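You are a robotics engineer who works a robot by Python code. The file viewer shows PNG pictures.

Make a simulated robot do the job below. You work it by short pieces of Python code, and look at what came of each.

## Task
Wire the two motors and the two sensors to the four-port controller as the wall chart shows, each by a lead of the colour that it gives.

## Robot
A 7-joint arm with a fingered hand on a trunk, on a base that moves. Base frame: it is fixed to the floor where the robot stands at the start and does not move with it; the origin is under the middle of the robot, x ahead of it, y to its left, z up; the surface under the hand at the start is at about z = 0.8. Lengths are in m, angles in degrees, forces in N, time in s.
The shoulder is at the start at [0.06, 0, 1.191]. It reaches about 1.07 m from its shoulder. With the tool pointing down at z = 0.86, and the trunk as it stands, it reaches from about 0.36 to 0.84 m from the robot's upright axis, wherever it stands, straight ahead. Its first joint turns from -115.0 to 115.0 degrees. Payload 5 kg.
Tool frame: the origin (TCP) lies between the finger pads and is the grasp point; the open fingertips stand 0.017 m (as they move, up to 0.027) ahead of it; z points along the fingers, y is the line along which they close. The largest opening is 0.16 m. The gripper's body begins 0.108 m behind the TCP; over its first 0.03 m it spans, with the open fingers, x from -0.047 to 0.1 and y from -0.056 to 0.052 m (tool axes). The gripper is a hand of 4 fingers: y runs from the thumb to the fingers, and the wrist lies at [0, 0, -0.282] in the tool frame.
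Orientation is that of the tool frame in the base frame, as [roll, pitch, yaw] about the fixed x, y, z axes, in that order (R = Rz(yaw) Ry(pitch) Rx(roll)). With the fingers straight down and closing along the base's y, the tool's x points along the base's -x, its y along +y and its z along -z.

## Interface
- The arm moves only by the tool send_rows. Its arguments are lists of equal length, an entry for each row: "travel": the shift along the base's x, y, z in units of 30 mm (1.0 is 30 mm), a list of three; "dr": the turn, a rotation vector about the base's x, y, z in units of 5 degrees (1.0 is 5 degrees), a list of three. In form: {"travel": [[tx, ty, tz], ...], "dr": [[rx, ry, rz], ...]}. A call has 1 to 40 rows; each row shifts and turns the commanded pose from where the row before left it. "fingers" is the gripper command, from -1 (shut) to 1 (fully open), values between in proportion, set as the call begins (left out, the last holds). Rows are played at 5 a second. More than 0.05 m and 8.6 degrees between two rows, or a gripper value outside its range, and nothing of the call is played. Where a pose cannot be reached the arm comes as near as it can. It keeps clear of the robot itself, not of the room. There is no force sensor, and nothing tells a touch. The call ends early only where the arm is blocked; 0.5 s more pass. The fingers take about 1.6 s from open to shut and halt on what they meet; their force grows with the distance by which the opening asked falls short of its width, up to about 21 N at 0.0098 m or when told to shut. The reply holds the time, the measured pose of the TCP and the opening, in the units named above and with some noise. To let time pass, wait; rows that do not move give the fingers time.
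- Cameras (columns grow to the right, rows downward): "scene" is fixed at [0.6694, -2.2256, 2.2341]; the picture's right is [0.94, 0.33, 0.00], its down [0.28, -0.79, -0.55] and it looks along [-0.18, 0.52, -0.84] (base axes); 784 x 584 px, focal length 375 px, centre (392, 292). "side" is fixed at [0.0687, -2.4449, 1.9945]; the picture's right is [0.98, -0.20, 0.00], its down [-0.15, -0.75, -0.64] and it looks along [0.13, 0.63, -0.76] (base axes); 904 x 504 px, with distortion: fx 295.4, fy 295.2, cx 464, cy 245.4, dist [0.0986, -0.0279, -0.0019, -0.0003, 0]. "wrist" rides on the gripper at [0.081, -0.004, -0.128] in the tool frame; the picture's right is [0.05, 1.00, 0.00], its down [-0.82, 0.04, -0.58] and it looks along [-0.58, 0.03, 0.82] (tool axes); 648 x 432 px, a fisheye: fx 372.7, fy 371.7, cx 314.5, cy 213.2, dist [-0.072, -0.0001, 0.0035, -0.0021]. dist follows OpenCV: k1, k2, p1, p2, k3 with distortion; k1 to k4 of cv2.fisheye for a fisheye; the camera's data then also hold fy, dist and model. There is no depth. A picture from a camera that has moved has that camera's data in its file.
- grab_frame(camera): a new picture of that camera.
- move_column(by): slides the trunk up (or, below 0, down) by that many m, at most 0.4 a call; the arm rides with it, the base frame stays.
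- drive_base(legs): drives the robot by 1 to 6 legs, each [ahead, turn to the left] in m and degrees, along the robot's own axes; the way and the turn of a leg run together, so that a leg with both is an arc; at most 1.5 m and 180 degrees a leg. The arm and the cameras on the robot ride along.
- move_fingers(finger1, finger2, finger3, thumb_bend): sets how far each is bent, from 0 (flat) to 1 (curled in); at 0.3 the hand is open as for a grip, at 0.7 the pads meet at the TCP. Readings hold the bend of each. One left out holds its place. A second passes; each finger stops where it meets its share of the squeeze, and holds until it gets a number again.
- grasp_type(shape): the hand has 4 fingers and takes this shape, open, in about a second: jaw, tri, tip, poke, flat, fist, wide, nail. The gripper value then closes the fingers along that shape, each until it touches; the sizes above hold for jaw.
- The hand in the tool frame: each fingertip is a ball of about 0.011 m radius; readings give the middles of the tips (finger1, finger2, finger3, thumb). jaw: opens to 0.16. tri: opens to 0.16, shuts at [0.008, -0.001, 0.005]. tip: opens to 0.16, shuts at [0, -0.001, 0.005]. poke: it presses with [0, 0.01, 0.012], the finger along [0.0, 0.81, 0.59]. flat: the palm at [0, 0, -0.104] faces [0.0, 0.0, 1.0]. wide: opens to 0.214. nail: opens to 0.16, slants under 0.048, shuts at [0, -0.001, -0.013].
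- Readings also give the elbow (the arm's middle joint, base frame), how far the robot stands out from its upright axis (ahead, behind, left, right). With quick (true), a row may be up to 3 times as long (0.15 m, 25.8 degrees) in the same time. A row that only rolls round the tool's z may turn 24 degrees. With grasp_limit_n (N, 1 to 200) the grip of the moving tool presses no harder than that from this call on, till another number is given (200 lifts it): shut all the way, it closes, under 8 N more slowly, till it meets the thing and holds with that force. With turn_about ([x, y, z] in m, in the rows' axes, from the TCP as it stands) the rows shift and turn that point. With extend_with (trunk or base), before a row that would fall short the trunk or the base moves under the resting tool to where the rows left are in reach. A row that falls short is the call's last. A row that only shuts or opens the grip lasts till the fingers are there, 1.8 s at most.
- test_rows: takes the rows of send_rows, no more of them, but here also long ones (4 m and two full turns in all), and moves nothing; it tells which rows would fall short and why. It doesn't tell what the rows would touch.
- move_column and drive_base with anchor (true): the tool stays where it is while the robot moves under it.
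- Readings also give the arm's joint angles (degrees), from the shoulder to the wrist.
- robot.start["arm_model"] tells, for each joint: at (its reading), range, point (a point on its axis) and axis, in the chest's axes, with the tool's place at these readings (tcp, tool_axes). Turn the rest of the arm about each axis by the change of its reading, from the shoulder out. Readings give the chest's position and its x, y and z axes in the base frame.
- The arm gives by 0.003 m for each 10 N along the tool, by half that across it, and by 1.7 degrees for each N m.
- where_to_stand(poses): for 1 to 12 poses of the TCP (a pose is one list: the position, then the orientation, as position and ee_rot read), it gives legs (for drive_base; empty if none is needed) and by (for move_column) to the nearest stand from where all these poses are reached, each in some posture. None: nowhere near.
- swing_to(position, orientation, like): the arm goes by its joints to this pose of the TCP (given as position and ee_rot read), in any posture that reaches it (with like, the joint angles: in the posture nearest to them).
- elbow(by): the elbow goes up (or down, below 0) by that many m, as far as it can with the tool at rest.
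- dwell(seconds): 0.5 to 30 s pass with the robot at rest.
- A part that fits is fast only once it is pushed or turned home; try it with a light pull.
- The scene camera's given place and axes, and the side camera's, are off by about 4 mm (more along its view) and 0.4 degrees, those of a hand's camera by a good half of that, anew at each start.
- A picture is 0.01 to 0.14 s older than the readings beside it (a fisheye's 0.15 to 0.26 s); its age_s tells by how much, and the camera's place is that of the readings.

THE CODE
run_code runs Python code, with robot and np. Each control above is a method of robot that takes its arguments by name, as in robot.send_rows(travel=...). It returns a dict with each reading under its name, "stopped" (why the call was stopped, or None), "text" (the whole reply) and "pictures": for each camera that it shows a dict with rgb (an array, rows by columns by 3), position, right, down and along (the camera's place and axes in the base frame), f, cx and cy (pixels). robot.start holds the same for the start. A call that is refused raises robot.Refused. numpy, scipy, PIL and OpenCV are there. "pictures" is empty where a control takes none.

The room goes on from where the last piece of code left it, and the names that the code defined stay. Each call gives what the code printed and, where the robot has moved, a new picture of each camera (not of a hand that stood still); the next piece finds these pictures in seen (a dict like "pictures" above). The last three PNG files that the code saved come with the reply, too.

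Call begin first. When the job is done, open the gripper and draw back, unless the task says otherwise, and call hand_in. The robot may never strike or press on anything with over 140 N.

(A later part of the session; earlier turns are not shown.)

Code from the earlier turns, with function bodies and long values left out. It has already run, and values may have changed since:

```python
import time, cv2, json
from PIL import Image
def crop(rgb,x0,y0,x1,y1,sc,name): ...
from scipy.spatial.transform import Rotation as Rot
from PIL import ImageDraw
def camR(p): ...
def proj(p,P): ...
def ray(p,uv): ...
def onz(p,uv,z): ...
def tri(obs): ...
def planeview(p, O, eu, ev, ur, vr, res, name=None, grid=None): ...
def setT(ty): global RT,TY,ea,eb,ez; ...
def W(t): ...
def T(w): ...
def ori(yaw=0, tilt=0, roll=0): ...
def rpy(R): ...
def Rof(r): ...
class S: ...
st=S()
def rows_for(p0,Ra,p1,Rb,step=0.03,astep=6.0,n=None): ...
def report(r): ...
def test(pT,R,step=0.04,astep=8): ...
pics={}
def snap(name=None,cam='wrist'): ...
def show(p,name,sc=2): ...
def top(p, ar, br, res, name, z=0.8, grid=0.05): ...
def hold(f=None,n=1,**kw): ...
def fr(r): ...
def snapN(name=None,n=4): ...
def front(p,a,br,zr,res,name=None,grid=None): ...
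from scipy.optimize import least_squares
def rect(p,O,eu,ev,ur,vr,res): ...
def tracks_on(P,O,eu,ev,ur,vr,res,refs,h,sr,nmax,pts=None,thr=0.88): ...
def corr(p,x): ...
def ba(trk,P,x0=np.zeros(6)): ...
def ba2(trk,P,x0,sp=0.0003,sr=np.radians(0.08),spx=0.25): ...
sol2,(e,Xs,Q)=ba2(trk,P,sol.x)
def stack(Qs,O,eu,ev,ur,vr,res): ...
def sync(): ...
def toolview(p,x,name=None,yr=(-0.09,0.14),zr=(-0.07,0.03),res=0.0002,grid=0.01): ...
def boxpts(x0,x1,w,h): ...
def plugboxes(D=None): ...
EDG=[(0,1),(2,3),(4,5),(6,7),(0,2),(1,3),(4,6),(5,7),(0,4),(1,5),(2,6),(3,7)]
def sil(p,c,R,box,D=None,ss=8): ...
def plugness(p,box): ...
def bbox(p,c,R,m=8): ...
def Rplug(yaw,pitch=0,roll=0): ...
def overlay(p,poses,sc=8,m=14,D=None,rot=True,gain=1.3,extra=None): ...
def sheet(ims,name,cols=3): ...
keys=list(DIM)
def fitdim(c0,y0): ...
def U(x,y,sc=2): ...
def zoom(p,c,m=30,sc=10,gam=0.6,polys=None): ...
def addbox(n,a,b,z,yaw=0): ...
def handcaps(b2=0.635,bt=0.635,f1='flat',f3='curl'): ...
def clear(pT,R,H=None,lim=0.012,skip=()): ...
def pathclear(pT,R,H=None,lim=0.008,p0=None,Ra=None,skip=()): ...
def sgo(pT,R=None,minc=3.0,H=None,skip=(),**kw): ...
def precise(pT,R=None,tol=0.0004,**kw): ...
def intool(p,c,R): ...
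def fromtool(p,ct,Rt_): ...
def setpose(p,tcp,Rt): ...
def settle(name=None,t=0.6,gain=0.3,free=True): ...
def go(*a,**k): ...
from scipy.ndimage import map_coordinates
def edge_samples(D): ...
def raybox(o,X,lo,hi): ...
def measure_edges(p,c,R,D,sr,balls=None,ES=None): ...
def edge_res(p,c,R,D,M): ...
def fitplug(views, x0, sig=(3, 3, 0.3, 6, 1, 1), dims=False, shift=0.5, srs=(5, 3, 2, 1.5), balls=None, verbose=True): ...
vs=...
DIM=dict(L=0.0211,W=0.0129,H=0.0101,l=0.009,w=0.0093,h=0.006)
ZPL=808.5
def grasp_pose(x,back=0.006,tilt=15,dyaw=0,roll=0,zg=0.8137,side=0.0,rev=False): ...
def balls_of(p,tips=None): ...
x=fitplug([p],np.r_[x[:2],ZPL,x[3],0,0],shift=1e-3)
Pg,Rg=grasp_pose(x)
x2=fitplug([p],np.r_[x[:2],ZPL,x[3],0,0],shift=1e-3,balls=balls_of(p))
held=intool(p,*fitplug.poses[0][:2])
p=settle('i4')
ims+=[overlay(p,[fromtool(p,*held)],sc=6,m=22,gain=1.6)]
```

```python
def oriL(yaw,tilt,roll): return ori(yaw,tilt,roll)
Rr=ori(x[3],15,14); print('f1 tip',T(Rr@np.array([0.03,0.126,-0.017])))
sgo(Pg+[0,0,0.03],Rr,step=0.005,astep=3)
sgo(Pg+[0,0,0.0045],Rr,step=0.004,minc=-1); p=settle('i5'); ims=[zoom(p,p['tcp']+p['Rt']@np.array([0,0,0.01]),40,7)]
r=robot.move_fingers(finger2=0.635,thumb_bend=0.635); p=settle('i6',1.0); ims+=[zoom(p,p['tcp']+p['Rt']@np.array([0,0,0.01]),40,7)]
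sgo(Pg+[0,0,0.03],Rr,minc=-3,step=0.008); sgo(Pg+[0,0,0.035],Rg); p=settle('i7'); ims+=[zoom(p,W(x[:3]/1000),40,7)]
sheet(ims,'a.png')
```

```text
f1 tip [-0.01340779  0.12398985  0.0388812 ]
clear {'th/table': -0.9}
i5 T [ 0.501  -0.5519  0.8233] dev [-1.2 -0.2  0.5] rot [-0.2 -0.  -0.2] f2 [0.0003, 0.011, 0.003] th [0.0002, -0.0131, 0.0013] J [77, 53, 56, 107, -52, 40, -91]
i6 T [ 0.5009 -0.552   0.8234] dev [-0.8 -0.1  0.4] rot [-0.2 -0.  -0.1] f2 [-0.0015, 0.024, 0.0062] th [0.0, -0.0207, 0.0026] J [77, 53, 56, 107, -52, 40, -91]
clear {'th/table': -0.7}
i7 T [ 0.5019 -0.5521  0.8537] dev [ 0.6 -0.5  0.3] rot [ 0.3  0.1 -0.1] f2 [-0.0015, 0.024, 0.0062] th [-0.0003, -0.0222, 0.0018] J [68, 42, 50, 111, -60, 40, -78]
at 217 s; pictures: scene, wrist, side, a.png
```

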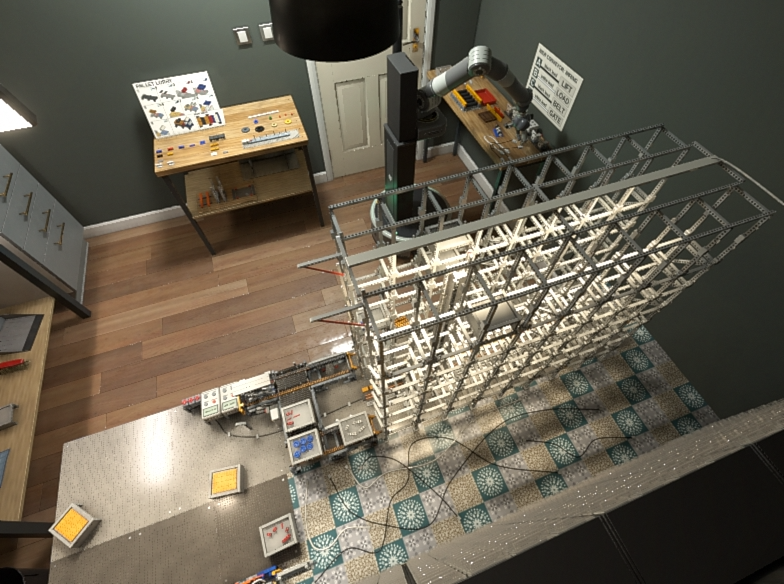

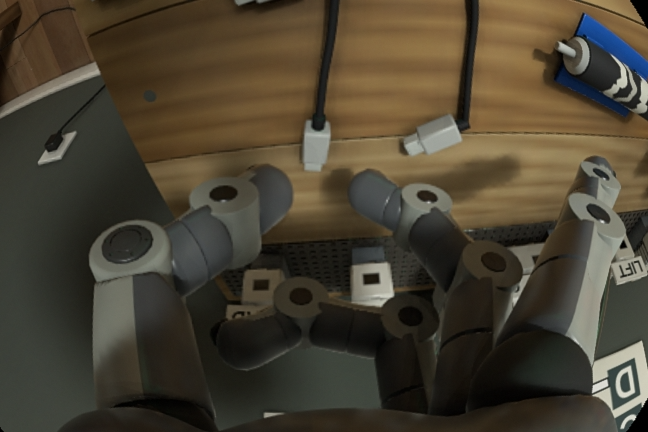

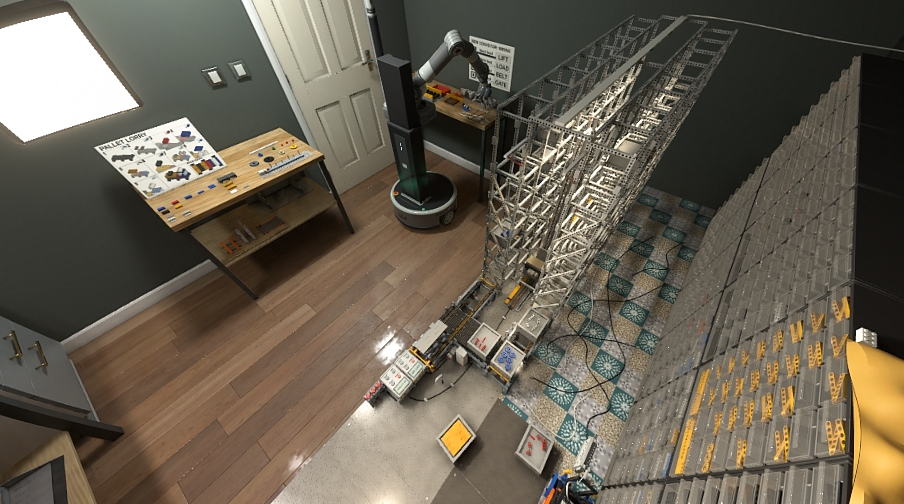

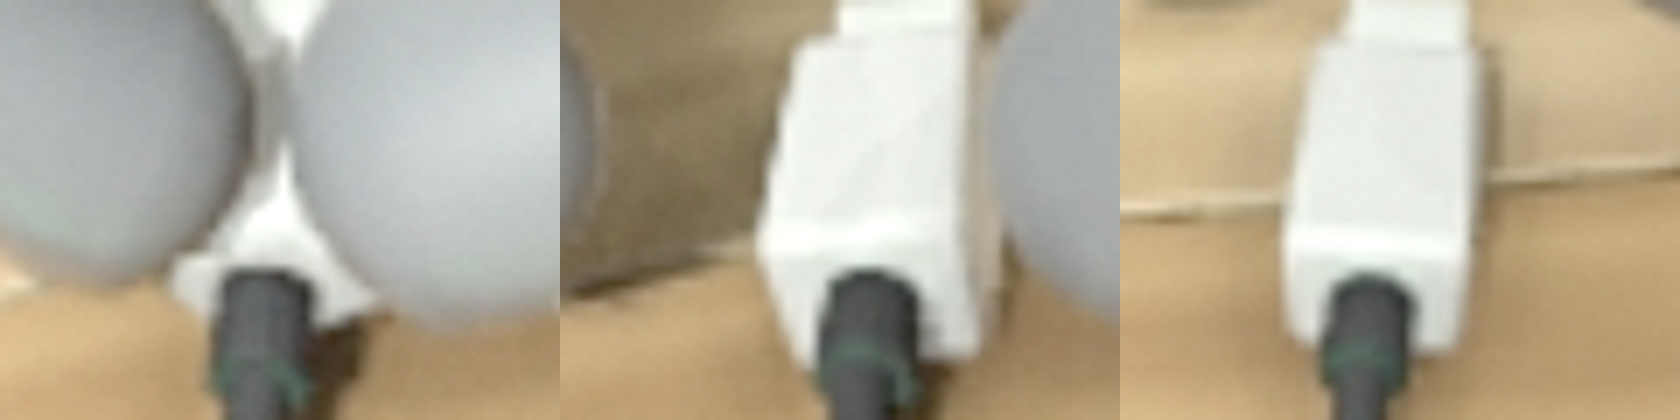

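```python
r=robot.move_fingers(finger2=0.60,thumb_bend=0.60); r=robot.move_fingers(finger2=0.65,thumb_bend=0.65); fr(r)
sgo([0.53,-0.61,0.86],ori(0,10)); R=ori(0,10)
def gray(p): return cv2.cvtColor(p['rgb'],cv2.COLOR_RGB2GRAY).astype(np.float32)
def shift(g0,g1,x,y,h=14,sr=10):
    cc=cv2.matchTemplate(g1[y-h-sr:y+h+sr+1,x-h-sr:x+h+sr+1],g0[y-h:y+h+1,x-h:x+h+1],cv2.TM_CCOEFF_NORMED); j,i=np.unravel_index(cc.argmax(),cc.shape)
    if min(i,j)==0 or max(i,j)==2*sr: return np.array([np.nan]*2)
    return np.array([i-sr+0.5*(cc[j,i-1]-cc[j,i+1])/(cc[j,i-1]-2*cc[j,i]+cc[j,i+1]),j-sr+0.5*(cc[j-1,i]-cc[j+1,i])/(cc[j-1,i]-2*cc[j,i]+cc[j+1,i])])
sgo([0.53,-0.61,0.824],R,minc=0); p0=settle('t0'); g0=gray(p0)
for z in [0.821,0.819,0.818,0.817,0.816,0.815,0.814]:
    go([0.53,-0.61,z]); p=settle(gain=0.15); g1=gray(p)
    s1=shift(g0,g1,420,196); s2=shift(g0,g1,223,191)
    print('   ',z,'f2',np.round(s1,2),'th',np.round(s2,2))
    if np.nanmin([np.abs(s1).max(),np.abs(s2).max()])>1.5: break
show(p,'a.png',1.5)
go([0.53,-0.61,0.86]); p=settle()
```

```text
w 0.1396 bend [0.0, 0.65, 1.0, 0.65] tips [[0.0303, 0.1263, -0.0169], [-0.0002, 0.0214, 0.0061], [-0.0295, -0.0248, -0.0528], [-0.0003, -0.0232, 0.0043]] None
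clear {'f2/table': 6.1, 'th/table': 6.1}
t0 T [ 0.53   -0.6101  0.824 ] dev [ 0.1 -0.2 -0.1] rot [ 0.1 -0.2 -0.1] f2 [-0.0002, 0.0196, 0.0058] th [-0.0003, -0.0232, 0.0043] J [66, 52, 48, 96, -61, 52, -101]
None T [ 0.5302 -0.61    0.8206] dev [ 0.4 -0.1 -0.8] rot [ 0.1 -0.1 -0.1] f2 [-0.0002, 0.0196, 0.0058] th [-0.0003, -0.0232, 0.0043] J [66, 52, 48, 96, -61, 51, -101]
    0.821 f2 [-0.08  0.15] th [-0.05  0.02]
None T [ 0.5298 -0.6099  0.8196] dev [-0.4  0.1  1.3] rot [-0.1 -0.1 -0.3] f2 [-0.0002, 0.0196, 0.0058] th [0.0002, -0.0221, 0.0052] J [66, 52, 48, 96, -61, 51, -101]
    0.819 f2 [-0.06  0.11] th [ 0.7  -0.37]
None T [ 0.5299 -0.6107  0.8197] dev [-0.2 -1.5  3.4] rot [-0.4 -0.1 -0.1] f2 [0.0005, 0.0205, 0.0069] th [-0.0003, -0.0213, 0.0057] J [65, 52, 48, 96, -61, 51, -100]
    0.818 f2 [ 0.84 -0.07] th [ 4.78 -2.01]
None T [ 0.5298 -0.6131  0.8218] dev [-0.2 -3.1  4.8] rot [-0.6 -0.2 -0.2] f2 [-0.0005, 0.0214, 0.008] th [-0.0003, -0.0214, 0.0064] J [65, 52, 48, 96, -61, 51, -100]
    0.817 f2 [ 4.33 -0.25] th [ 6.26 -2.39]
None T [ 0.5293 -0.6102  0.8599] dev [-1.4 -0.5 -0.2] rot [ 0.1 -0.1 -0. ] f2 [0.0005, 0.02, 0.0062] th [0.0003, -0.0226, 0.0043] J [68, 50, 51, 95, -59, 55, -104]
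at 227 s; pictures: scene, wrist, side, a.png
```

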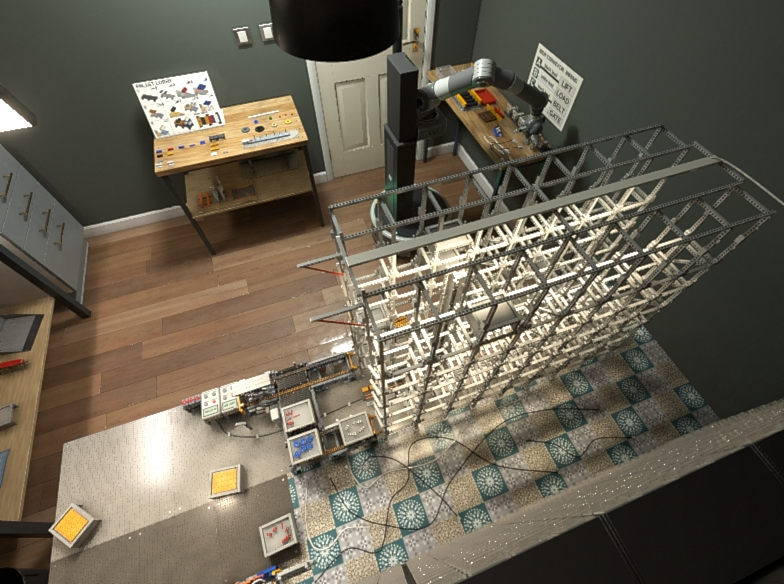

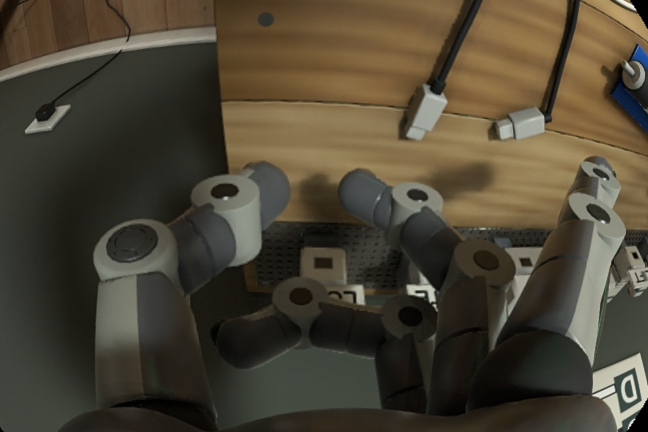

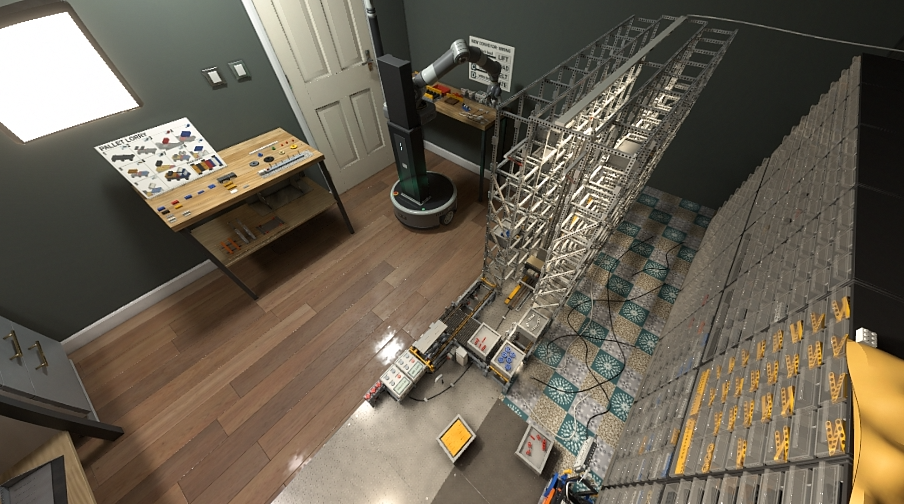

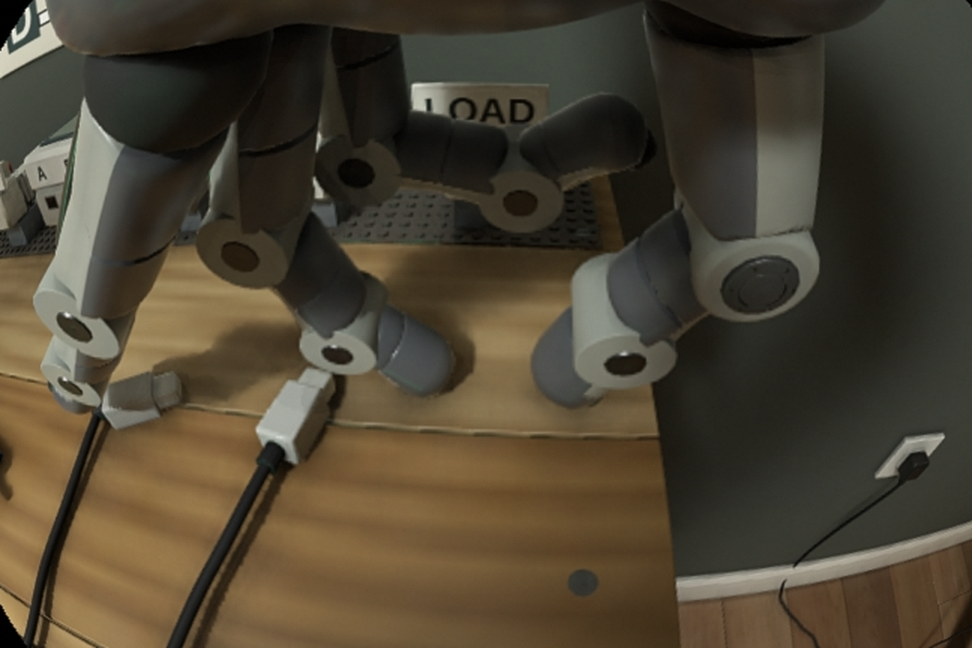

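```python
addbox('table',(0.335,0.705),(-0.66,0.48),(0.77,0.8025))
def fingers(b2,bt=None,t=0.5,**k):
    r=robot.move_fingers(finger2=b2,thumb_bend=b2 if bt is None else bt,**k); st.last=r; return r
fingers(0.60); fingers(0.64)
Pg,Rg=grasp_pose([509,-553,ZPL,-9],zg=0.8152)
sgo(Pg+[0,0,0.04],Rg); pa=settle('j0')
x=fitplug([pa],[509,-553,ZPL,-9,0,0],shift=1e-3)
Pg,Rg=grasp_pose(x,zg=0.8152,back=0.005)
sgo(Pg+[0,0,0.015],Rg,step=0.015); p=settle('j1')
x=fitplug([pa,p],np.r_[x[:2],ZPL,x[3],0,0]); Pg,Rg=grasp_pose(x,zg=0.8152,back=0.005)
sgo(Pg,Rg,minc=0,step=0.005); p=settle('j2'); ims=[overlay(p,[(W(x[:3]/1000),Rplug(x[3]))],sc=5,m=20,gain=1.4)]
for b in [0.667,0.677,0.687]:
    fingers(b); p=settle('j3'); ims+=[overlay(p,[(W(x[:3]/1000),Rplug(x[3]))],sc=5,m=20,gain=1.4)]
held=intool(p,W(x[:3]/1000),Rplug(x[3]))
sgo(Pg+[0,0,0.004],minc=0,step=0.002); p=settle('j4'); ims+=[overlay(p,[fromtool(p,*held)],sc=5,m=20,gain=1.4)]
sheet(ims,'a.png')
```

```text
j0 T [ 0.5022 -0.5511  0.8599] dev [ 0.8  1.6 -0.3] rot [-0.1  0.2  0.3] f2 [0.0005, 0.0221, 0.0055] th [0.0001, -0.0249, 0.0039] J [67, 40, 50, 111, -59, 40, -80]
fit [ 5.0972e+02 -5.5274e+02  8.0843e+02 -1.1390e+01 -5.4000e-01  5.7000e-01] dims  n 17 rms 0.37 sd [0.35 0.11 0.3  0.6  0.73 0.8 ]
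j1 T [ 0.5035 -0.5514  0.835 ] dev [-0.2  0.2 -0. ] rot [0.  0.3 0.4] f2 [0.0005, 0.0221, 0.0055] th [0.0001, -0.0249, 0.0039] J [65, 43, 48, 111, -63, 38, -73]
fit [ 5.0956e+02 -5.5219e+02  8.0836e+02 -1.2090e+01 -7.7000e-01  7.0000e-01] dims  n 33 rms 0.33 sd [0.54 0.36 0.29 0.37 0.58 0.64]
clear {'f2/table': 0.7, 'th/table': 0.7}
j2 T [ 0.5035 -0.5508  0.8199] dev [ 0.2  0.2 -0.2] rot [-0.3 -0.2  0.1] f2 [0.0005, 0.0221, 0.0055] th [-0.0003, -0.0245, 0.003] J [63, 43, 45, 112, -64, 36, -69]
j3 T [ 0.5036 -0.5518  0.8211] dev [ 0.3 -2.   2.2] rot [-0.4 -0.1 -0. ] f2 [0.0007, 0.0177, 0.0061] th [0.0006, -0.0217, 0.0057] J [63, 43, 45, 112, -64, 36, -69]
j3 T [ 0.5038 -0.5511  0.8196] dev [ 0.6 -0.6 -0.8] rot [-0.1 -0.1 -0. ] f2 [0.0003, 0.0167, 0.0067] th [0.0001, -0.0174, 0.0023] J [63, 43, 45, 112, -64, 36, -69]
j3 T [ 0.5035 -0.5514  0.8201] dev [-0.  -1.1  0.2] rot [-0.3 -0.1  0.1] f2 [-0.0004, 0.02, 0.008] th [-0.0001, -0.0125, 0.0047] J [63, 43, 45, 112, -64, 36, -69]
clear {'f2/table': 0.7, 'th/table': 0.6}
j4 T [ 0.5036 -0.551   0.8237] dev [ 0.4 -0.2 -0.7] rot [-0.  -0.   0.1] f2 [0.0003, 0.0121, 0.0044] th [0.0, -0.0211, 0.0019] J [64, 43, 46, 112, -64, 36, -70]
at 242 s; pictures: scene, wrist, side, a.png
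```

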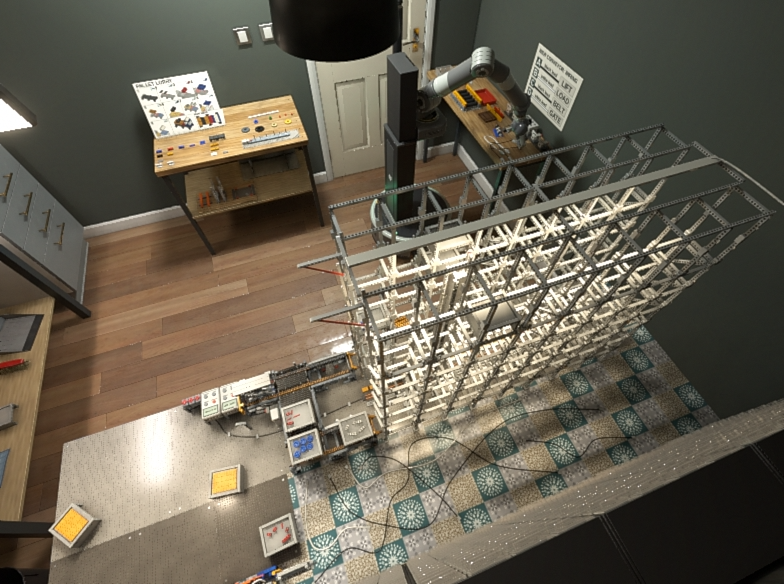

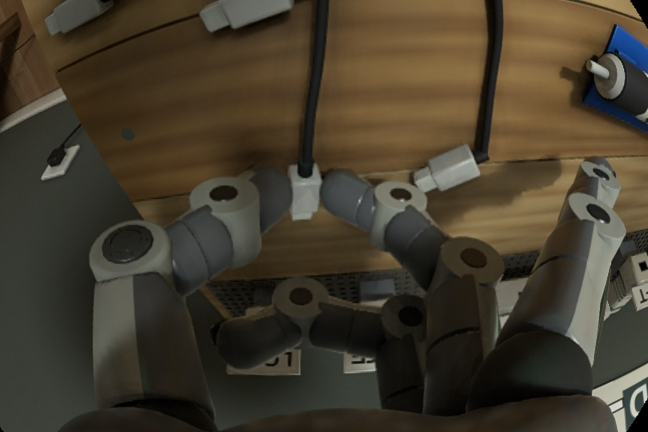

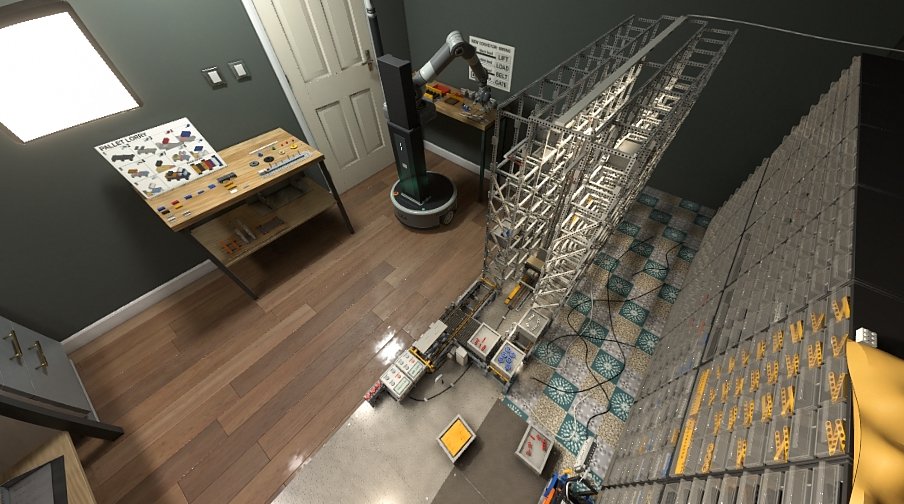

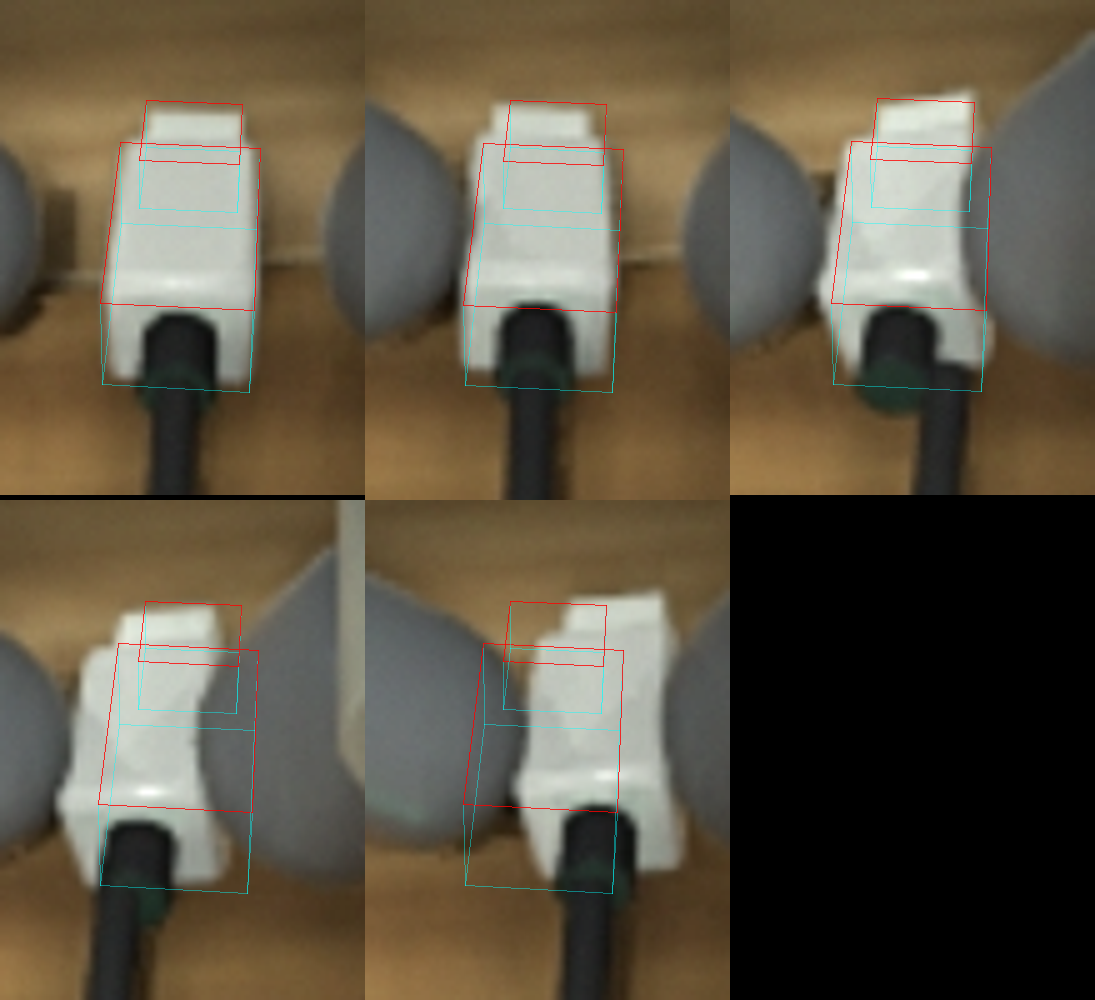

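```python
ims=[]
def hcrop(p,sc=4,gain=1.3,box=(270,145,365,240)):
    x0,y0,x1,y1=box
    return Image.fromarray(np.clip(p['rgb'][y0:y1,x0:x1]*gain,0,255).astype(np.uint8)).resize(((x1-x0)*sc,(y1-y0)*sc),Image.BICUBIC).rotate(180)
for i in range(8):
    r=hold(None,1); print(r['clock'],r['fingertips'][1],r['fingertips'][3],r['bend']); ims.append(hcrop(snap(),3))
sheet(ims,'a.png',4)
```

```text
242.5 [0.0003, 0.0121, 0.0044] [0.0, -0.0211, 0.0019] [0.0, 0.7, 1.0, 0.64]
242.8 [0.0003, 0.0121, 0.0044] [0.0, -0.0211, 0.0019] [0.0, 0.7, 1.0, 0.64]
243.1 [0.0003, 0.0121, 0.0044] [0.0, -0.0211, 0.0019] [0.0, 0.7, 1.0, 0.64]
243.4 [0.0003, 0.0121, 0.0044] [0.0, -0.0211, 0.0019] [0.0, 0.7, 1.0, 0.64]
243.7 [0.0003, 0.0121, 0.0044] [0.0, -0.0211, 0.0019] [0.0, 0.7, 1.0, 0.64]
244.0 [0.0003, 0.0121, 0.0044] [0.0, -0.0211, 0.0019] [0.0, 0.7, 1.0, 0.64]
244.3 [0.0003, 0.0121, 0.0044] [0.0, -0.0211, 0.0019] [0.0, 0.7, 1.0, 0.64]
244.6 [0.0003, 0.0121, 0.0044] [0.0, -0.0211, 0.0019] [0.0, 0.7, 1.0, 0.64]
at 245 s; pictures: scene, wrist, side, a.png
```

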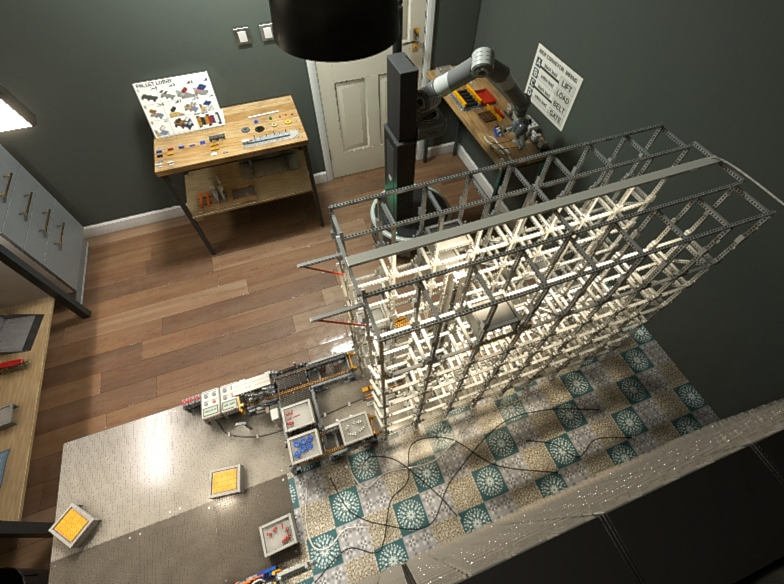

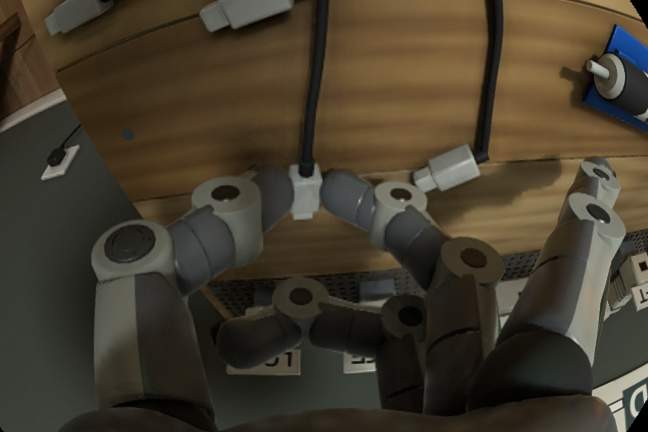

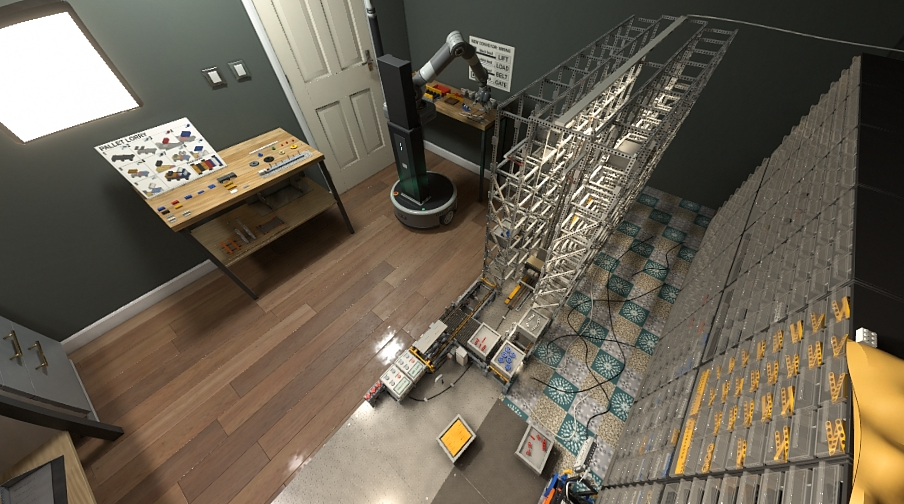

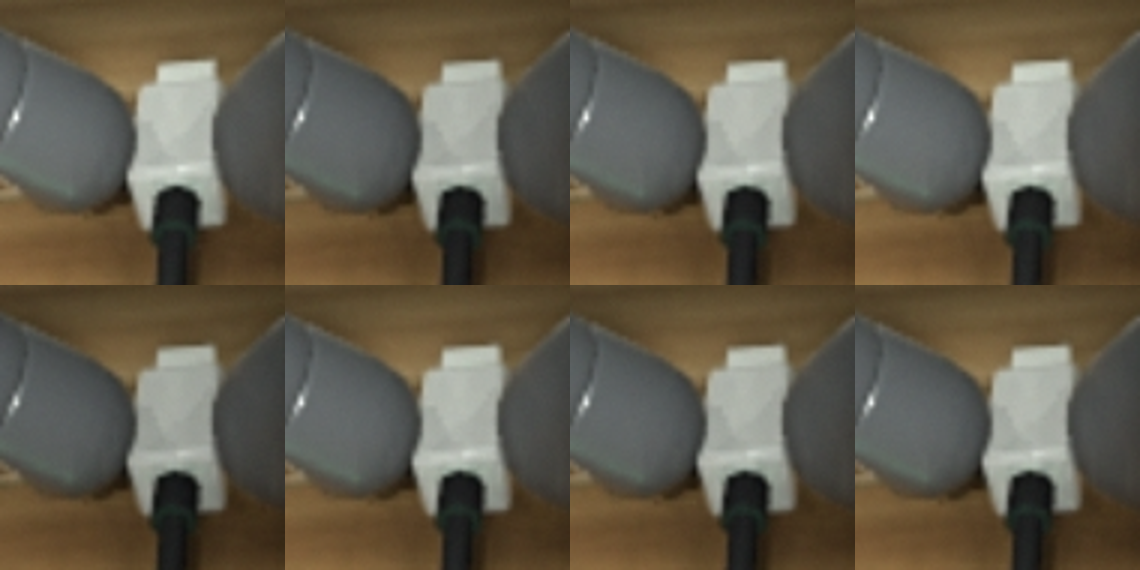

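```python
sgo(Pg+[0,0,0.05],minc=0,step=0.006); p=settle('j5')
def xof(c,R):
    e=Rot.from_matrix(RT.T@R).as_euler('ZYX',degrees=True); return np.r_[T(c)*1000,e[0],-e[1],e[2]]
h0=(np.array([held[0][0],-0.0035,held[0][2]-0.002]),held[1])
x0=xof(*fromtool(p,*h0)); x0[5]=-10; print(x0)
xh=fitplug([p],x0,sig=(2,3,1.5,6,5,8),shift=1e-3,balls=balls_of(p))
def both(p,pose,sc=9,m=10,gain=1.3):
    a=overlay(p,[pose],sc=sc,m=m,gain=gain); x0,y0,x1,y1=bbox(p,*pose,m)
    return [hcrop(p,sc,gain,(x0,y0,x1,y1)),a]
sheet(both(p,fitplug.poses[0][:2],sc=12),'a.png',2); print(intool(p,*fitplug.poses[0][:2])[0])
```

```text
clear {'f2/table': 4.5, 'th/table': 4.5}
j5 T [ 0.5036 -0.5513  0.87  ] dev [ 0.4 -0.9 -0.1] rot [ 0.  -0.1  0. ] f2 [0.0003, 0.0121, 0.0044] th [0.0, -0.0211, 0.0019] J [67, 39, 51, 111, -59, 41, -76]
[ 5.08364230e+02 -5.55939285e+02  8.60187741e+02 -1.20927258e+01
 -9.92708093e-02 -1.00000000e+01]
fit [ 507.94 -557.37  859.85  -11.68    2.51   -9.58] dims  n 9 rms 0.22 sd [1.25 0.24 1.14 0.62 1.01 3.54]
[-0.00264179 -0.00499225  0.01118417]
at 247 s; pictures: scene, wrist, side, a.png
```

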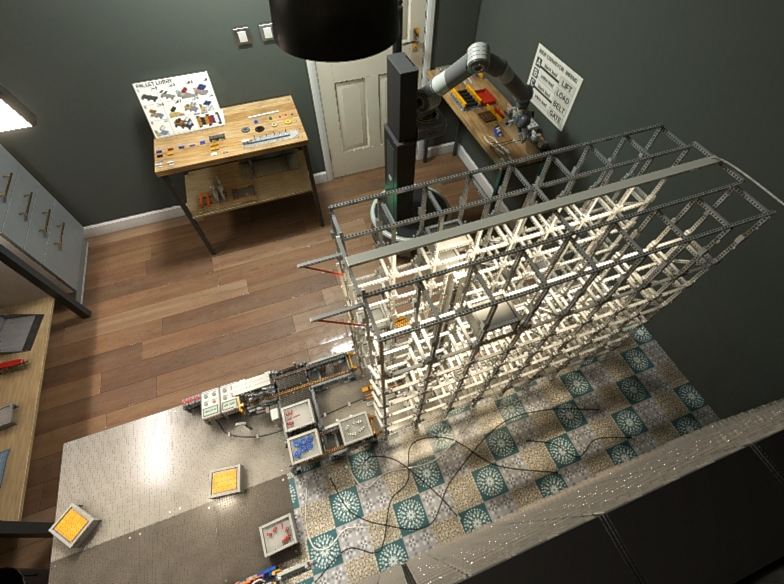

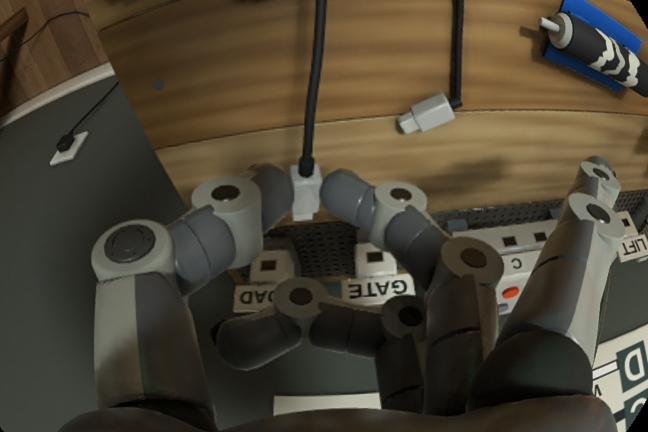

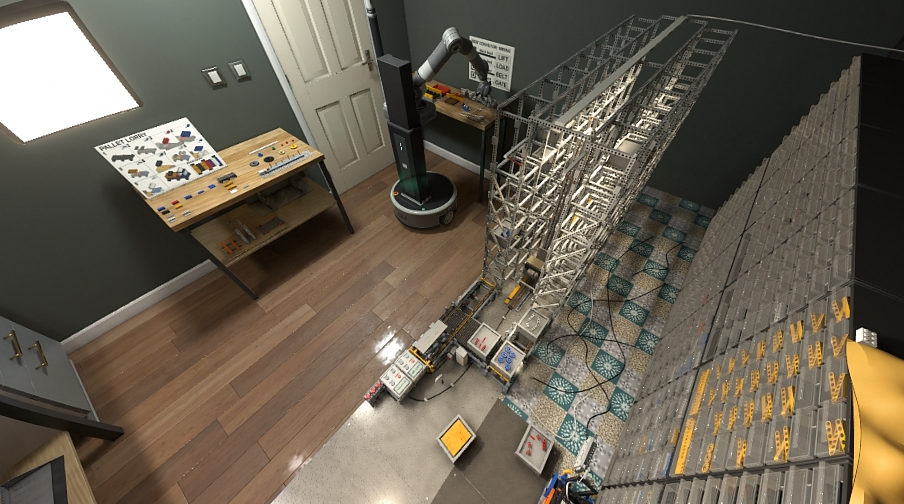

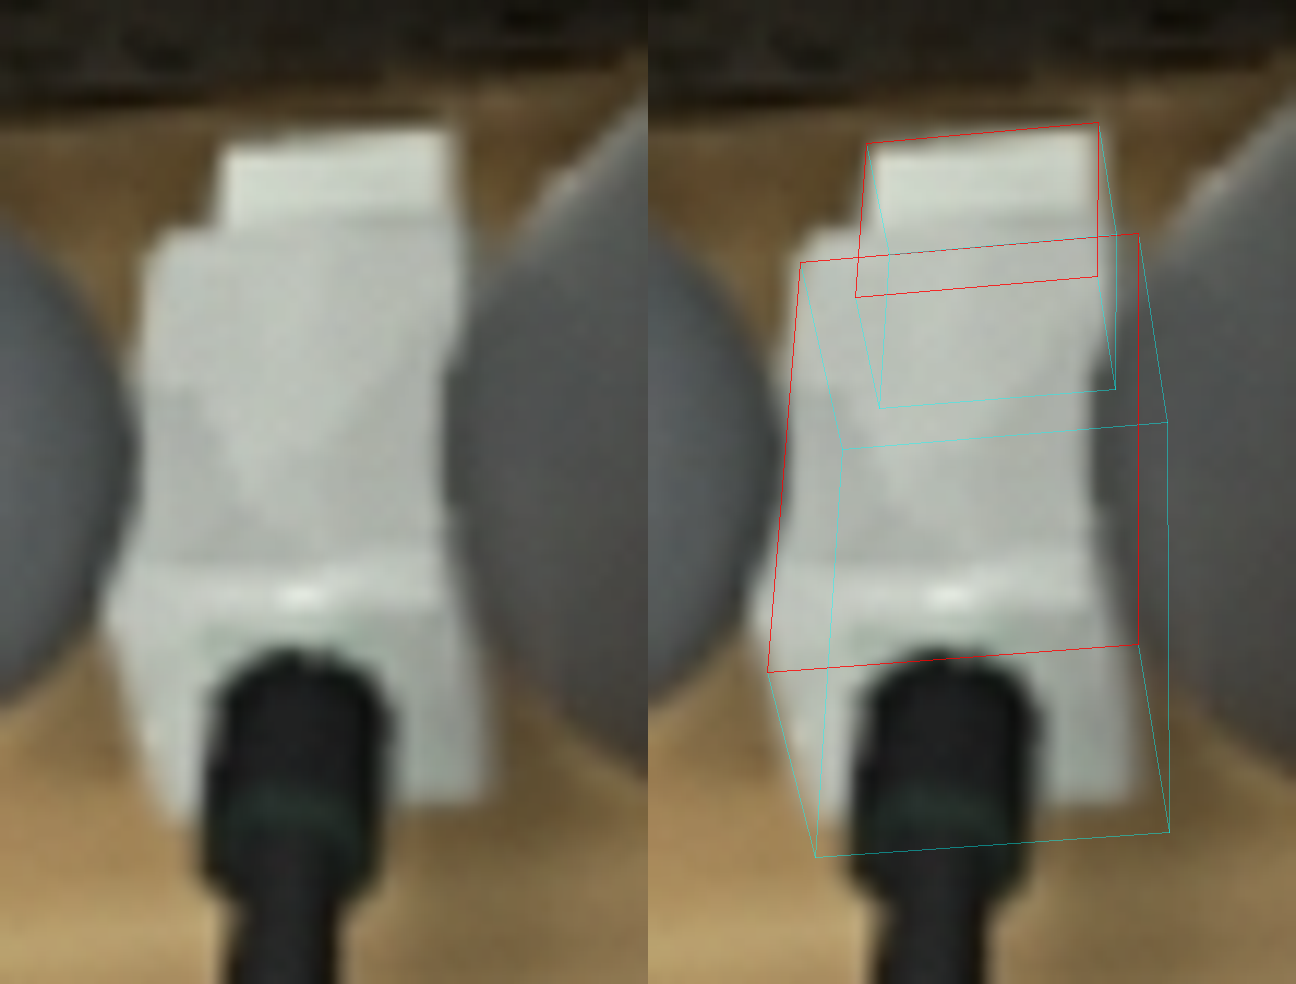

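```python
DIM=dict(L=0.0215,W=0.013,H=0.011,l=0.009,w=0.0094,h=0.0066,r=0.0012,rn=0.0006); keys=list(DIM); ND=len(keys)
def inner(D):
    r,rn=D['r'],D['rn']
    return boxpts(-D['L']/2+r,D['L']/2-r,D['W']-2*r,D['H']-2*r),boxpts(D['L']/2-rn,D['L']/2+D['l']-rn,D['w']-2*rn,D['h']-2*rn)
def edge_pts(D,o,bi,i,j,t,BI=None):
    B=(BI or inner(D))[bi]; r=D['r'] if bi==0 else D['rn']; t=np.atleast_1d(t)
    X=B[i]+t[:,None]*(B[j]-B[i]); e=B[j]-B[i]; e=e/np.linalg.norm(e); cen=B.mean(0)
    ax=[k for k in range(3) if abs(e[k])<0.5]; out=np.zeros(3); out[ax]=np.sign((B[i]-cen)[ax]); v=o-X.mean(0); v/=np.linalg.norm(v)
    ff=out[ax]*v[ax]; n=np.cross(e,v); n/=np.linalg.norm(n); 
    if n@out<0: n=-n
    if ff.min()>0.03: return X+r*out/2**.5,'in',ff
    if ff.max()<-0.03: return X,'hid',ff
    return X+r*n,'sil',ff
def measure_edges(p,c,R,D,sr,balls=None,ES=None):
    BI=inner(D); o=R.T@(p['position']-c); img=p['rgb'].astype(np.float32); out=[]
    for (bi,i,j,t) in edge_samples(D):
        X,kind,ff=edge_pts(D,o,bi,i,j,t,BI)
        if kind!='sil': continue
        vis=np.ones(len(X),bool)
        if bi==1: Bq=plugboxes(D)[0]; vis&=~raybox(o,X,Bq.min(0)-0.0002,Bq.max(0)+0.0002)
        else: Bq=plugboxes(D)[1]; vis&=~raybox(o,o+(X-o)*1.3,Bq.min(0)-0.0005,Bq.max(0)+0.0005)
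        vis&=~raybox(o,o+(X-o)*1.3,np.array([-D['L']/2-0.012,-0.0037,-0.0033]),np.array([-D['L']/2,0.0037,0.0033]))
        Xw=X@R.T+c
        for bc,br in balls or []:
            d=Xw-p['position']; Ld=np.linalg.norm(d,axis=1); d/=Ld[:,None]; v=bc-p['position']; s_=d@v
            vis&=~(np.linalg.norm(v-s_[:,None]*d,axis=1)<br)
        if vis.sum()<2: continue
        uv=proj(p,Xw[vis]); ua=proj(p,Xw[[0,-1]]); tg=ua[1]-ua[0]
        if np.linalg.norm(tg)<2.0: continue
        tg/=np.linalg.norm(tg); nr=np.array([-tg[1],tg[0]]); ss=np.arange(-sr-1,sr+1.01,0.25)
        q=uv[:,None,:]+ss[None,:,None]*nr
        if q[...,0].min()<0 or q[...,1].min()<0 or q[...,0].max()>647 or q[...,1].max()>431: continue
        prof=np.stack([map_coordinates(img[...,k],[q[...,1],q[...,0]],order=1).mean(0) for k in range(3)],1)
        g=np.linalg.norm(prof[8:]-prof[:-8],axis=1); s2=ss[4:-4]; k=np.argmax(g*np.exp(-0.5*(s2/(sr*1.2))**2))
        while 0<k<len(g)-1 and max(g[k-1],g[k+1])>g[k]: k+=1 if g[k+1]>g[k-1] else -1
        if k==0 or k==len(g)-1 or g[k]<8: continue
        off=s2[k]+0.25*0.5*(g[k-1]-g[k+1])/(g[k-1]-2*g[k]+g[k+1])
        groups=[np.nonzero(vis)[0]]
        out.append(dict(e=(bi,i,j,t[vis].mean()),nr=nr,d=uv.mean(0)@nr+off,w=min(1,g[k]/30)*np.sqrt(min(vis.sum(),10)/6),off=off))
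    return out
_es=edge_samples
def edge_samples(D):
    out=[]
    for bi,B in enumerate(inner(D)):
        for (i,j) in EDG:
            if bi==1 and i<4 and j<4: continue
            n=max(4,int(np.linalg.norm(B[j]-B[i])/0.0004)); ts=np.linspace(0.04,0.96,n)
            for t in np.array_split(ts,max(1,int(round(n/9)))): out.append((bi,i,j,t))
    return out
def edge_res(p,c,R,D,M):
    if not M: return np.zeros(0)
    BI=inner(D); o=R.T@(p['position']-c); E=np.array([m['e'][:3] for m in M]); t=np.array([m['e'][3] for m in M]); BB=np.array(BI)
    A=BB[E[:,0],E[:,1]]; B=BB[E[:,0],E[:,2]]; X=A+t[:,None]*(B-A); n=np.cross(B-A,o-X); n/=np.linalg.norm(n,axis=1)[:,None]
    n*=np.sign(np.sum(n*(X-BB.mean(1)[E[:,0]]),1))[:,None]
    X=X+n*np.where(E[:,0]==0,D['r'],D['rn'])[:,None]
    uv=proj(p,X@R.T+c)
    return (np.sum(uv*np.array([m['nr'] for m in M]),1)-np.array([m['d'] for m in M]))*np.array([m['w'] for m in M])
def fitmulti(sets,dims=False,shift=0.5,srs=(4,3,2,1.5),verbose=True,extra=None):
    d0=np.array([DIM[k]*1000 for k in keys]); x=list(d0); S_=[1.5 if dims else 1e-3]*ND; off=[]
    for views,x0,sig,balls in sets:
        off.append(len(x)); x+=list(x0)+[0]*3*len(views); S_+=list(sig)+[shift]*3*len(views)
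    x=np.array(x,float); S_=np.array(S_); xp=x.copy()
    def pose(x,s,k): o=off[s]; return W((x[o:o+3]+x[o+6+3*k:o+9+3*k])/1000),Rplug(*x[o+3:o+6]),dict(zip(keys,x[:ND]/1000))
    L=[(s,k,p,st_[3]) for s,st_ in enumerate(sets) for k,p in enumerate(st_[0])]; free=S_>2e-3
    for sr in srs:
        Ms=[measure_edges(p,*pose(x,s,k),sr,b) for s,k,p,b in L]
        def f(y):
            z=x.copy(); z[free]=xp[free]+y
            r=np.concatenate([edge_res(p,*pose(z,s,k),M) for (s,k,p,b),M in zip(L,Ms)])/0.4
            r=np.sign(r)*np.sqrt(2*np.log1p(r*r/2)) if sr<3 else r/np.sqrt(1+np.abs(r)/2)
            return np.r_[r,y/S_[free],extra(*pose(z,0,0)) if extra else []]
        s_=least_squares(f,(x-xp)[free],diff_step=None,max_nfev=25); x[free]=xp[free]+s_.x
    n=sum(len(m) for m in Ms); sd=np.zeros(len(x)); sd[free]=np.sqrt(np.diag(np.linalg.inv(s_.jac.T@s_.jac)))
    np.set_printoptions(suppress=True,linewidth=160)
    if verbose:
        for o in off: print('fit',np.round(x[o:o+6],2),'sd',np.round(sd[o:o+6],2),'n',n,'rms',round(float(np.sqrt(np.mean(s_.fun[:n]**2))*0.4),2))
        if dims: print('dims',np.round(x[:ND],2),np.round(sd[:ND],2))
    fitplug.poses=[pose(x,s,k) for s,k,p,b in L]; fitmulti.Ms=Ms
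    return x,off
def fitplug(views,x0,sig=(3,3,0.3,6,1,1),shift=0.5,balls=None,**k):
    x,off=fitmulti([(views,x0,sig,balls)],shift=shift,**k); return x[ND:ND+6].copy()
def overlay(p,poses,sc=8,m=14,D=None,rot=True,gain=1.3,extra=None,box=None):
    D=D or DIM; c,R=poses[0]; x0,y0,x1,y1=box or bbox(p,c,R,m)
    im=Image.fromarray(np.clip(p['rgb'][y0:y1,x0:x1]*gain,0,255).astype(np.uint8)).resize(((x1-x0)*sc,(y1-y0)*sc),Image.BICUBIC); d=ImageDraw.Draw(im,'RGBA')
    for c,R in poses:
        o=R.T@(p['position']-c)
        for bi in (0,1):
            for i,j in EDG:
                X,kind,ff=edge_pts(D,o,bi,i,j,[0,1])
                if kind=='hid' or (bi==1 and i<4 and j<4): continue
                uv=(proj(p,X@R.T+c)-[x0,y0]+0.5)*sc; d.line([tuple(uv[0]),tuple(uv[1])],fill=(255,0,0,220) if kind=='sil' else (0,160,255,130))
        for xx in (-D['L']/2-0.006,):
            th=np.linspace(0,2*np.pi,25); X=np.c_[np.full(25,xx),0.003*np.cos(th),0.003*np.sin(th)]
            d.line([tuple(q) for q in (proj(p,X@R.T+c)-[x0,y0]+0.5)*sc],fill=(255,255,0,150))
    for poly in extra or []:
        uv=(proj(p,poly)-[x0,y0]+0.5)*sc; d.line([tuple(q) for q in uv],fill=(0,255,0,220))
    return im.rotate(180) if rot else im
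sg=(3,3,3,6,0.5,0.5); V0=[pics['p1'],pics['g1']]+[Q[n] for n in ['k1','k3','k4','k5','k9']]
sets=[(V0,[511.3,-541.9,808.6,-93.8,0,0],sg,None),(V0,[556.6,-545,808.6,-94.2,0,0],sg,None),([pics[n] for n in ['g11','h1','h2','i1','i2']],[509.7,-553.3,808.5,-9.3,0,0],sg,None),
 ([pics[n] for n in ['g8','g11','h1','h2','i7','j5']],[510.6,-486.9,808.5,-64,0,0],sg,None),([pics[n] for n in ['j0','j1','j2']],[509.6,-552.2,808.5,-12,0,0],sg,None)]
t0=time.time(); xx,off=fitmulti(sets,dims=True,srs=(3,2,1.5)); print(time.time()-t0)
DIM=dict(zip(keys,xx[:ND]/1000)); allv=[p for s_ in sets for p in s_[0]]
sheet([overlay(allv[k],[fitplug.poses[k][:2]],sc=7,m=7) for k in [2,6,15,18,22,27]],'a.png')
```

```text
fit [ 511.07 -542.17  809.17  -93.87   -0.08   -0.21] sd [0.24 0.28 0.43 0.2  0.35 0.38] n 585 rms 0.29
fit [ 556.54 -545.36  808.88  -93.47   -0.22   -0.48] sd [0.29 0.26 0.4  0.27 0.37 0.45] n 585 rms 0.29
fit [ 510.39 -553.43  806.87   -9.45   -0.35   -0.38] sd [0.35 0.24 0.47 0.17 0.47 0.31] n 585 rms 0.29
fit [ 510.85 -487.45  808.03  -64.55   -0.22    0.19] sd [0.25 0.24 0.38 0.25 0.34 0.43] n 585 rms 0.29
fit [ 512.19 -552.66  805.41  -11.91   -0.27   -0.3 ] sd [0.75 0.31 0.71 0.21 0.49 0.37] n 585 rms 0.29
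dims [22.24 12.94 12.29  8.3   9.39  7.85  2.25  1.93] [0.28 0.05 0.28 0.26 0.08 0.3  0.23 0.27]
98.06360793113708
at 247 s; pictures: a.png
```

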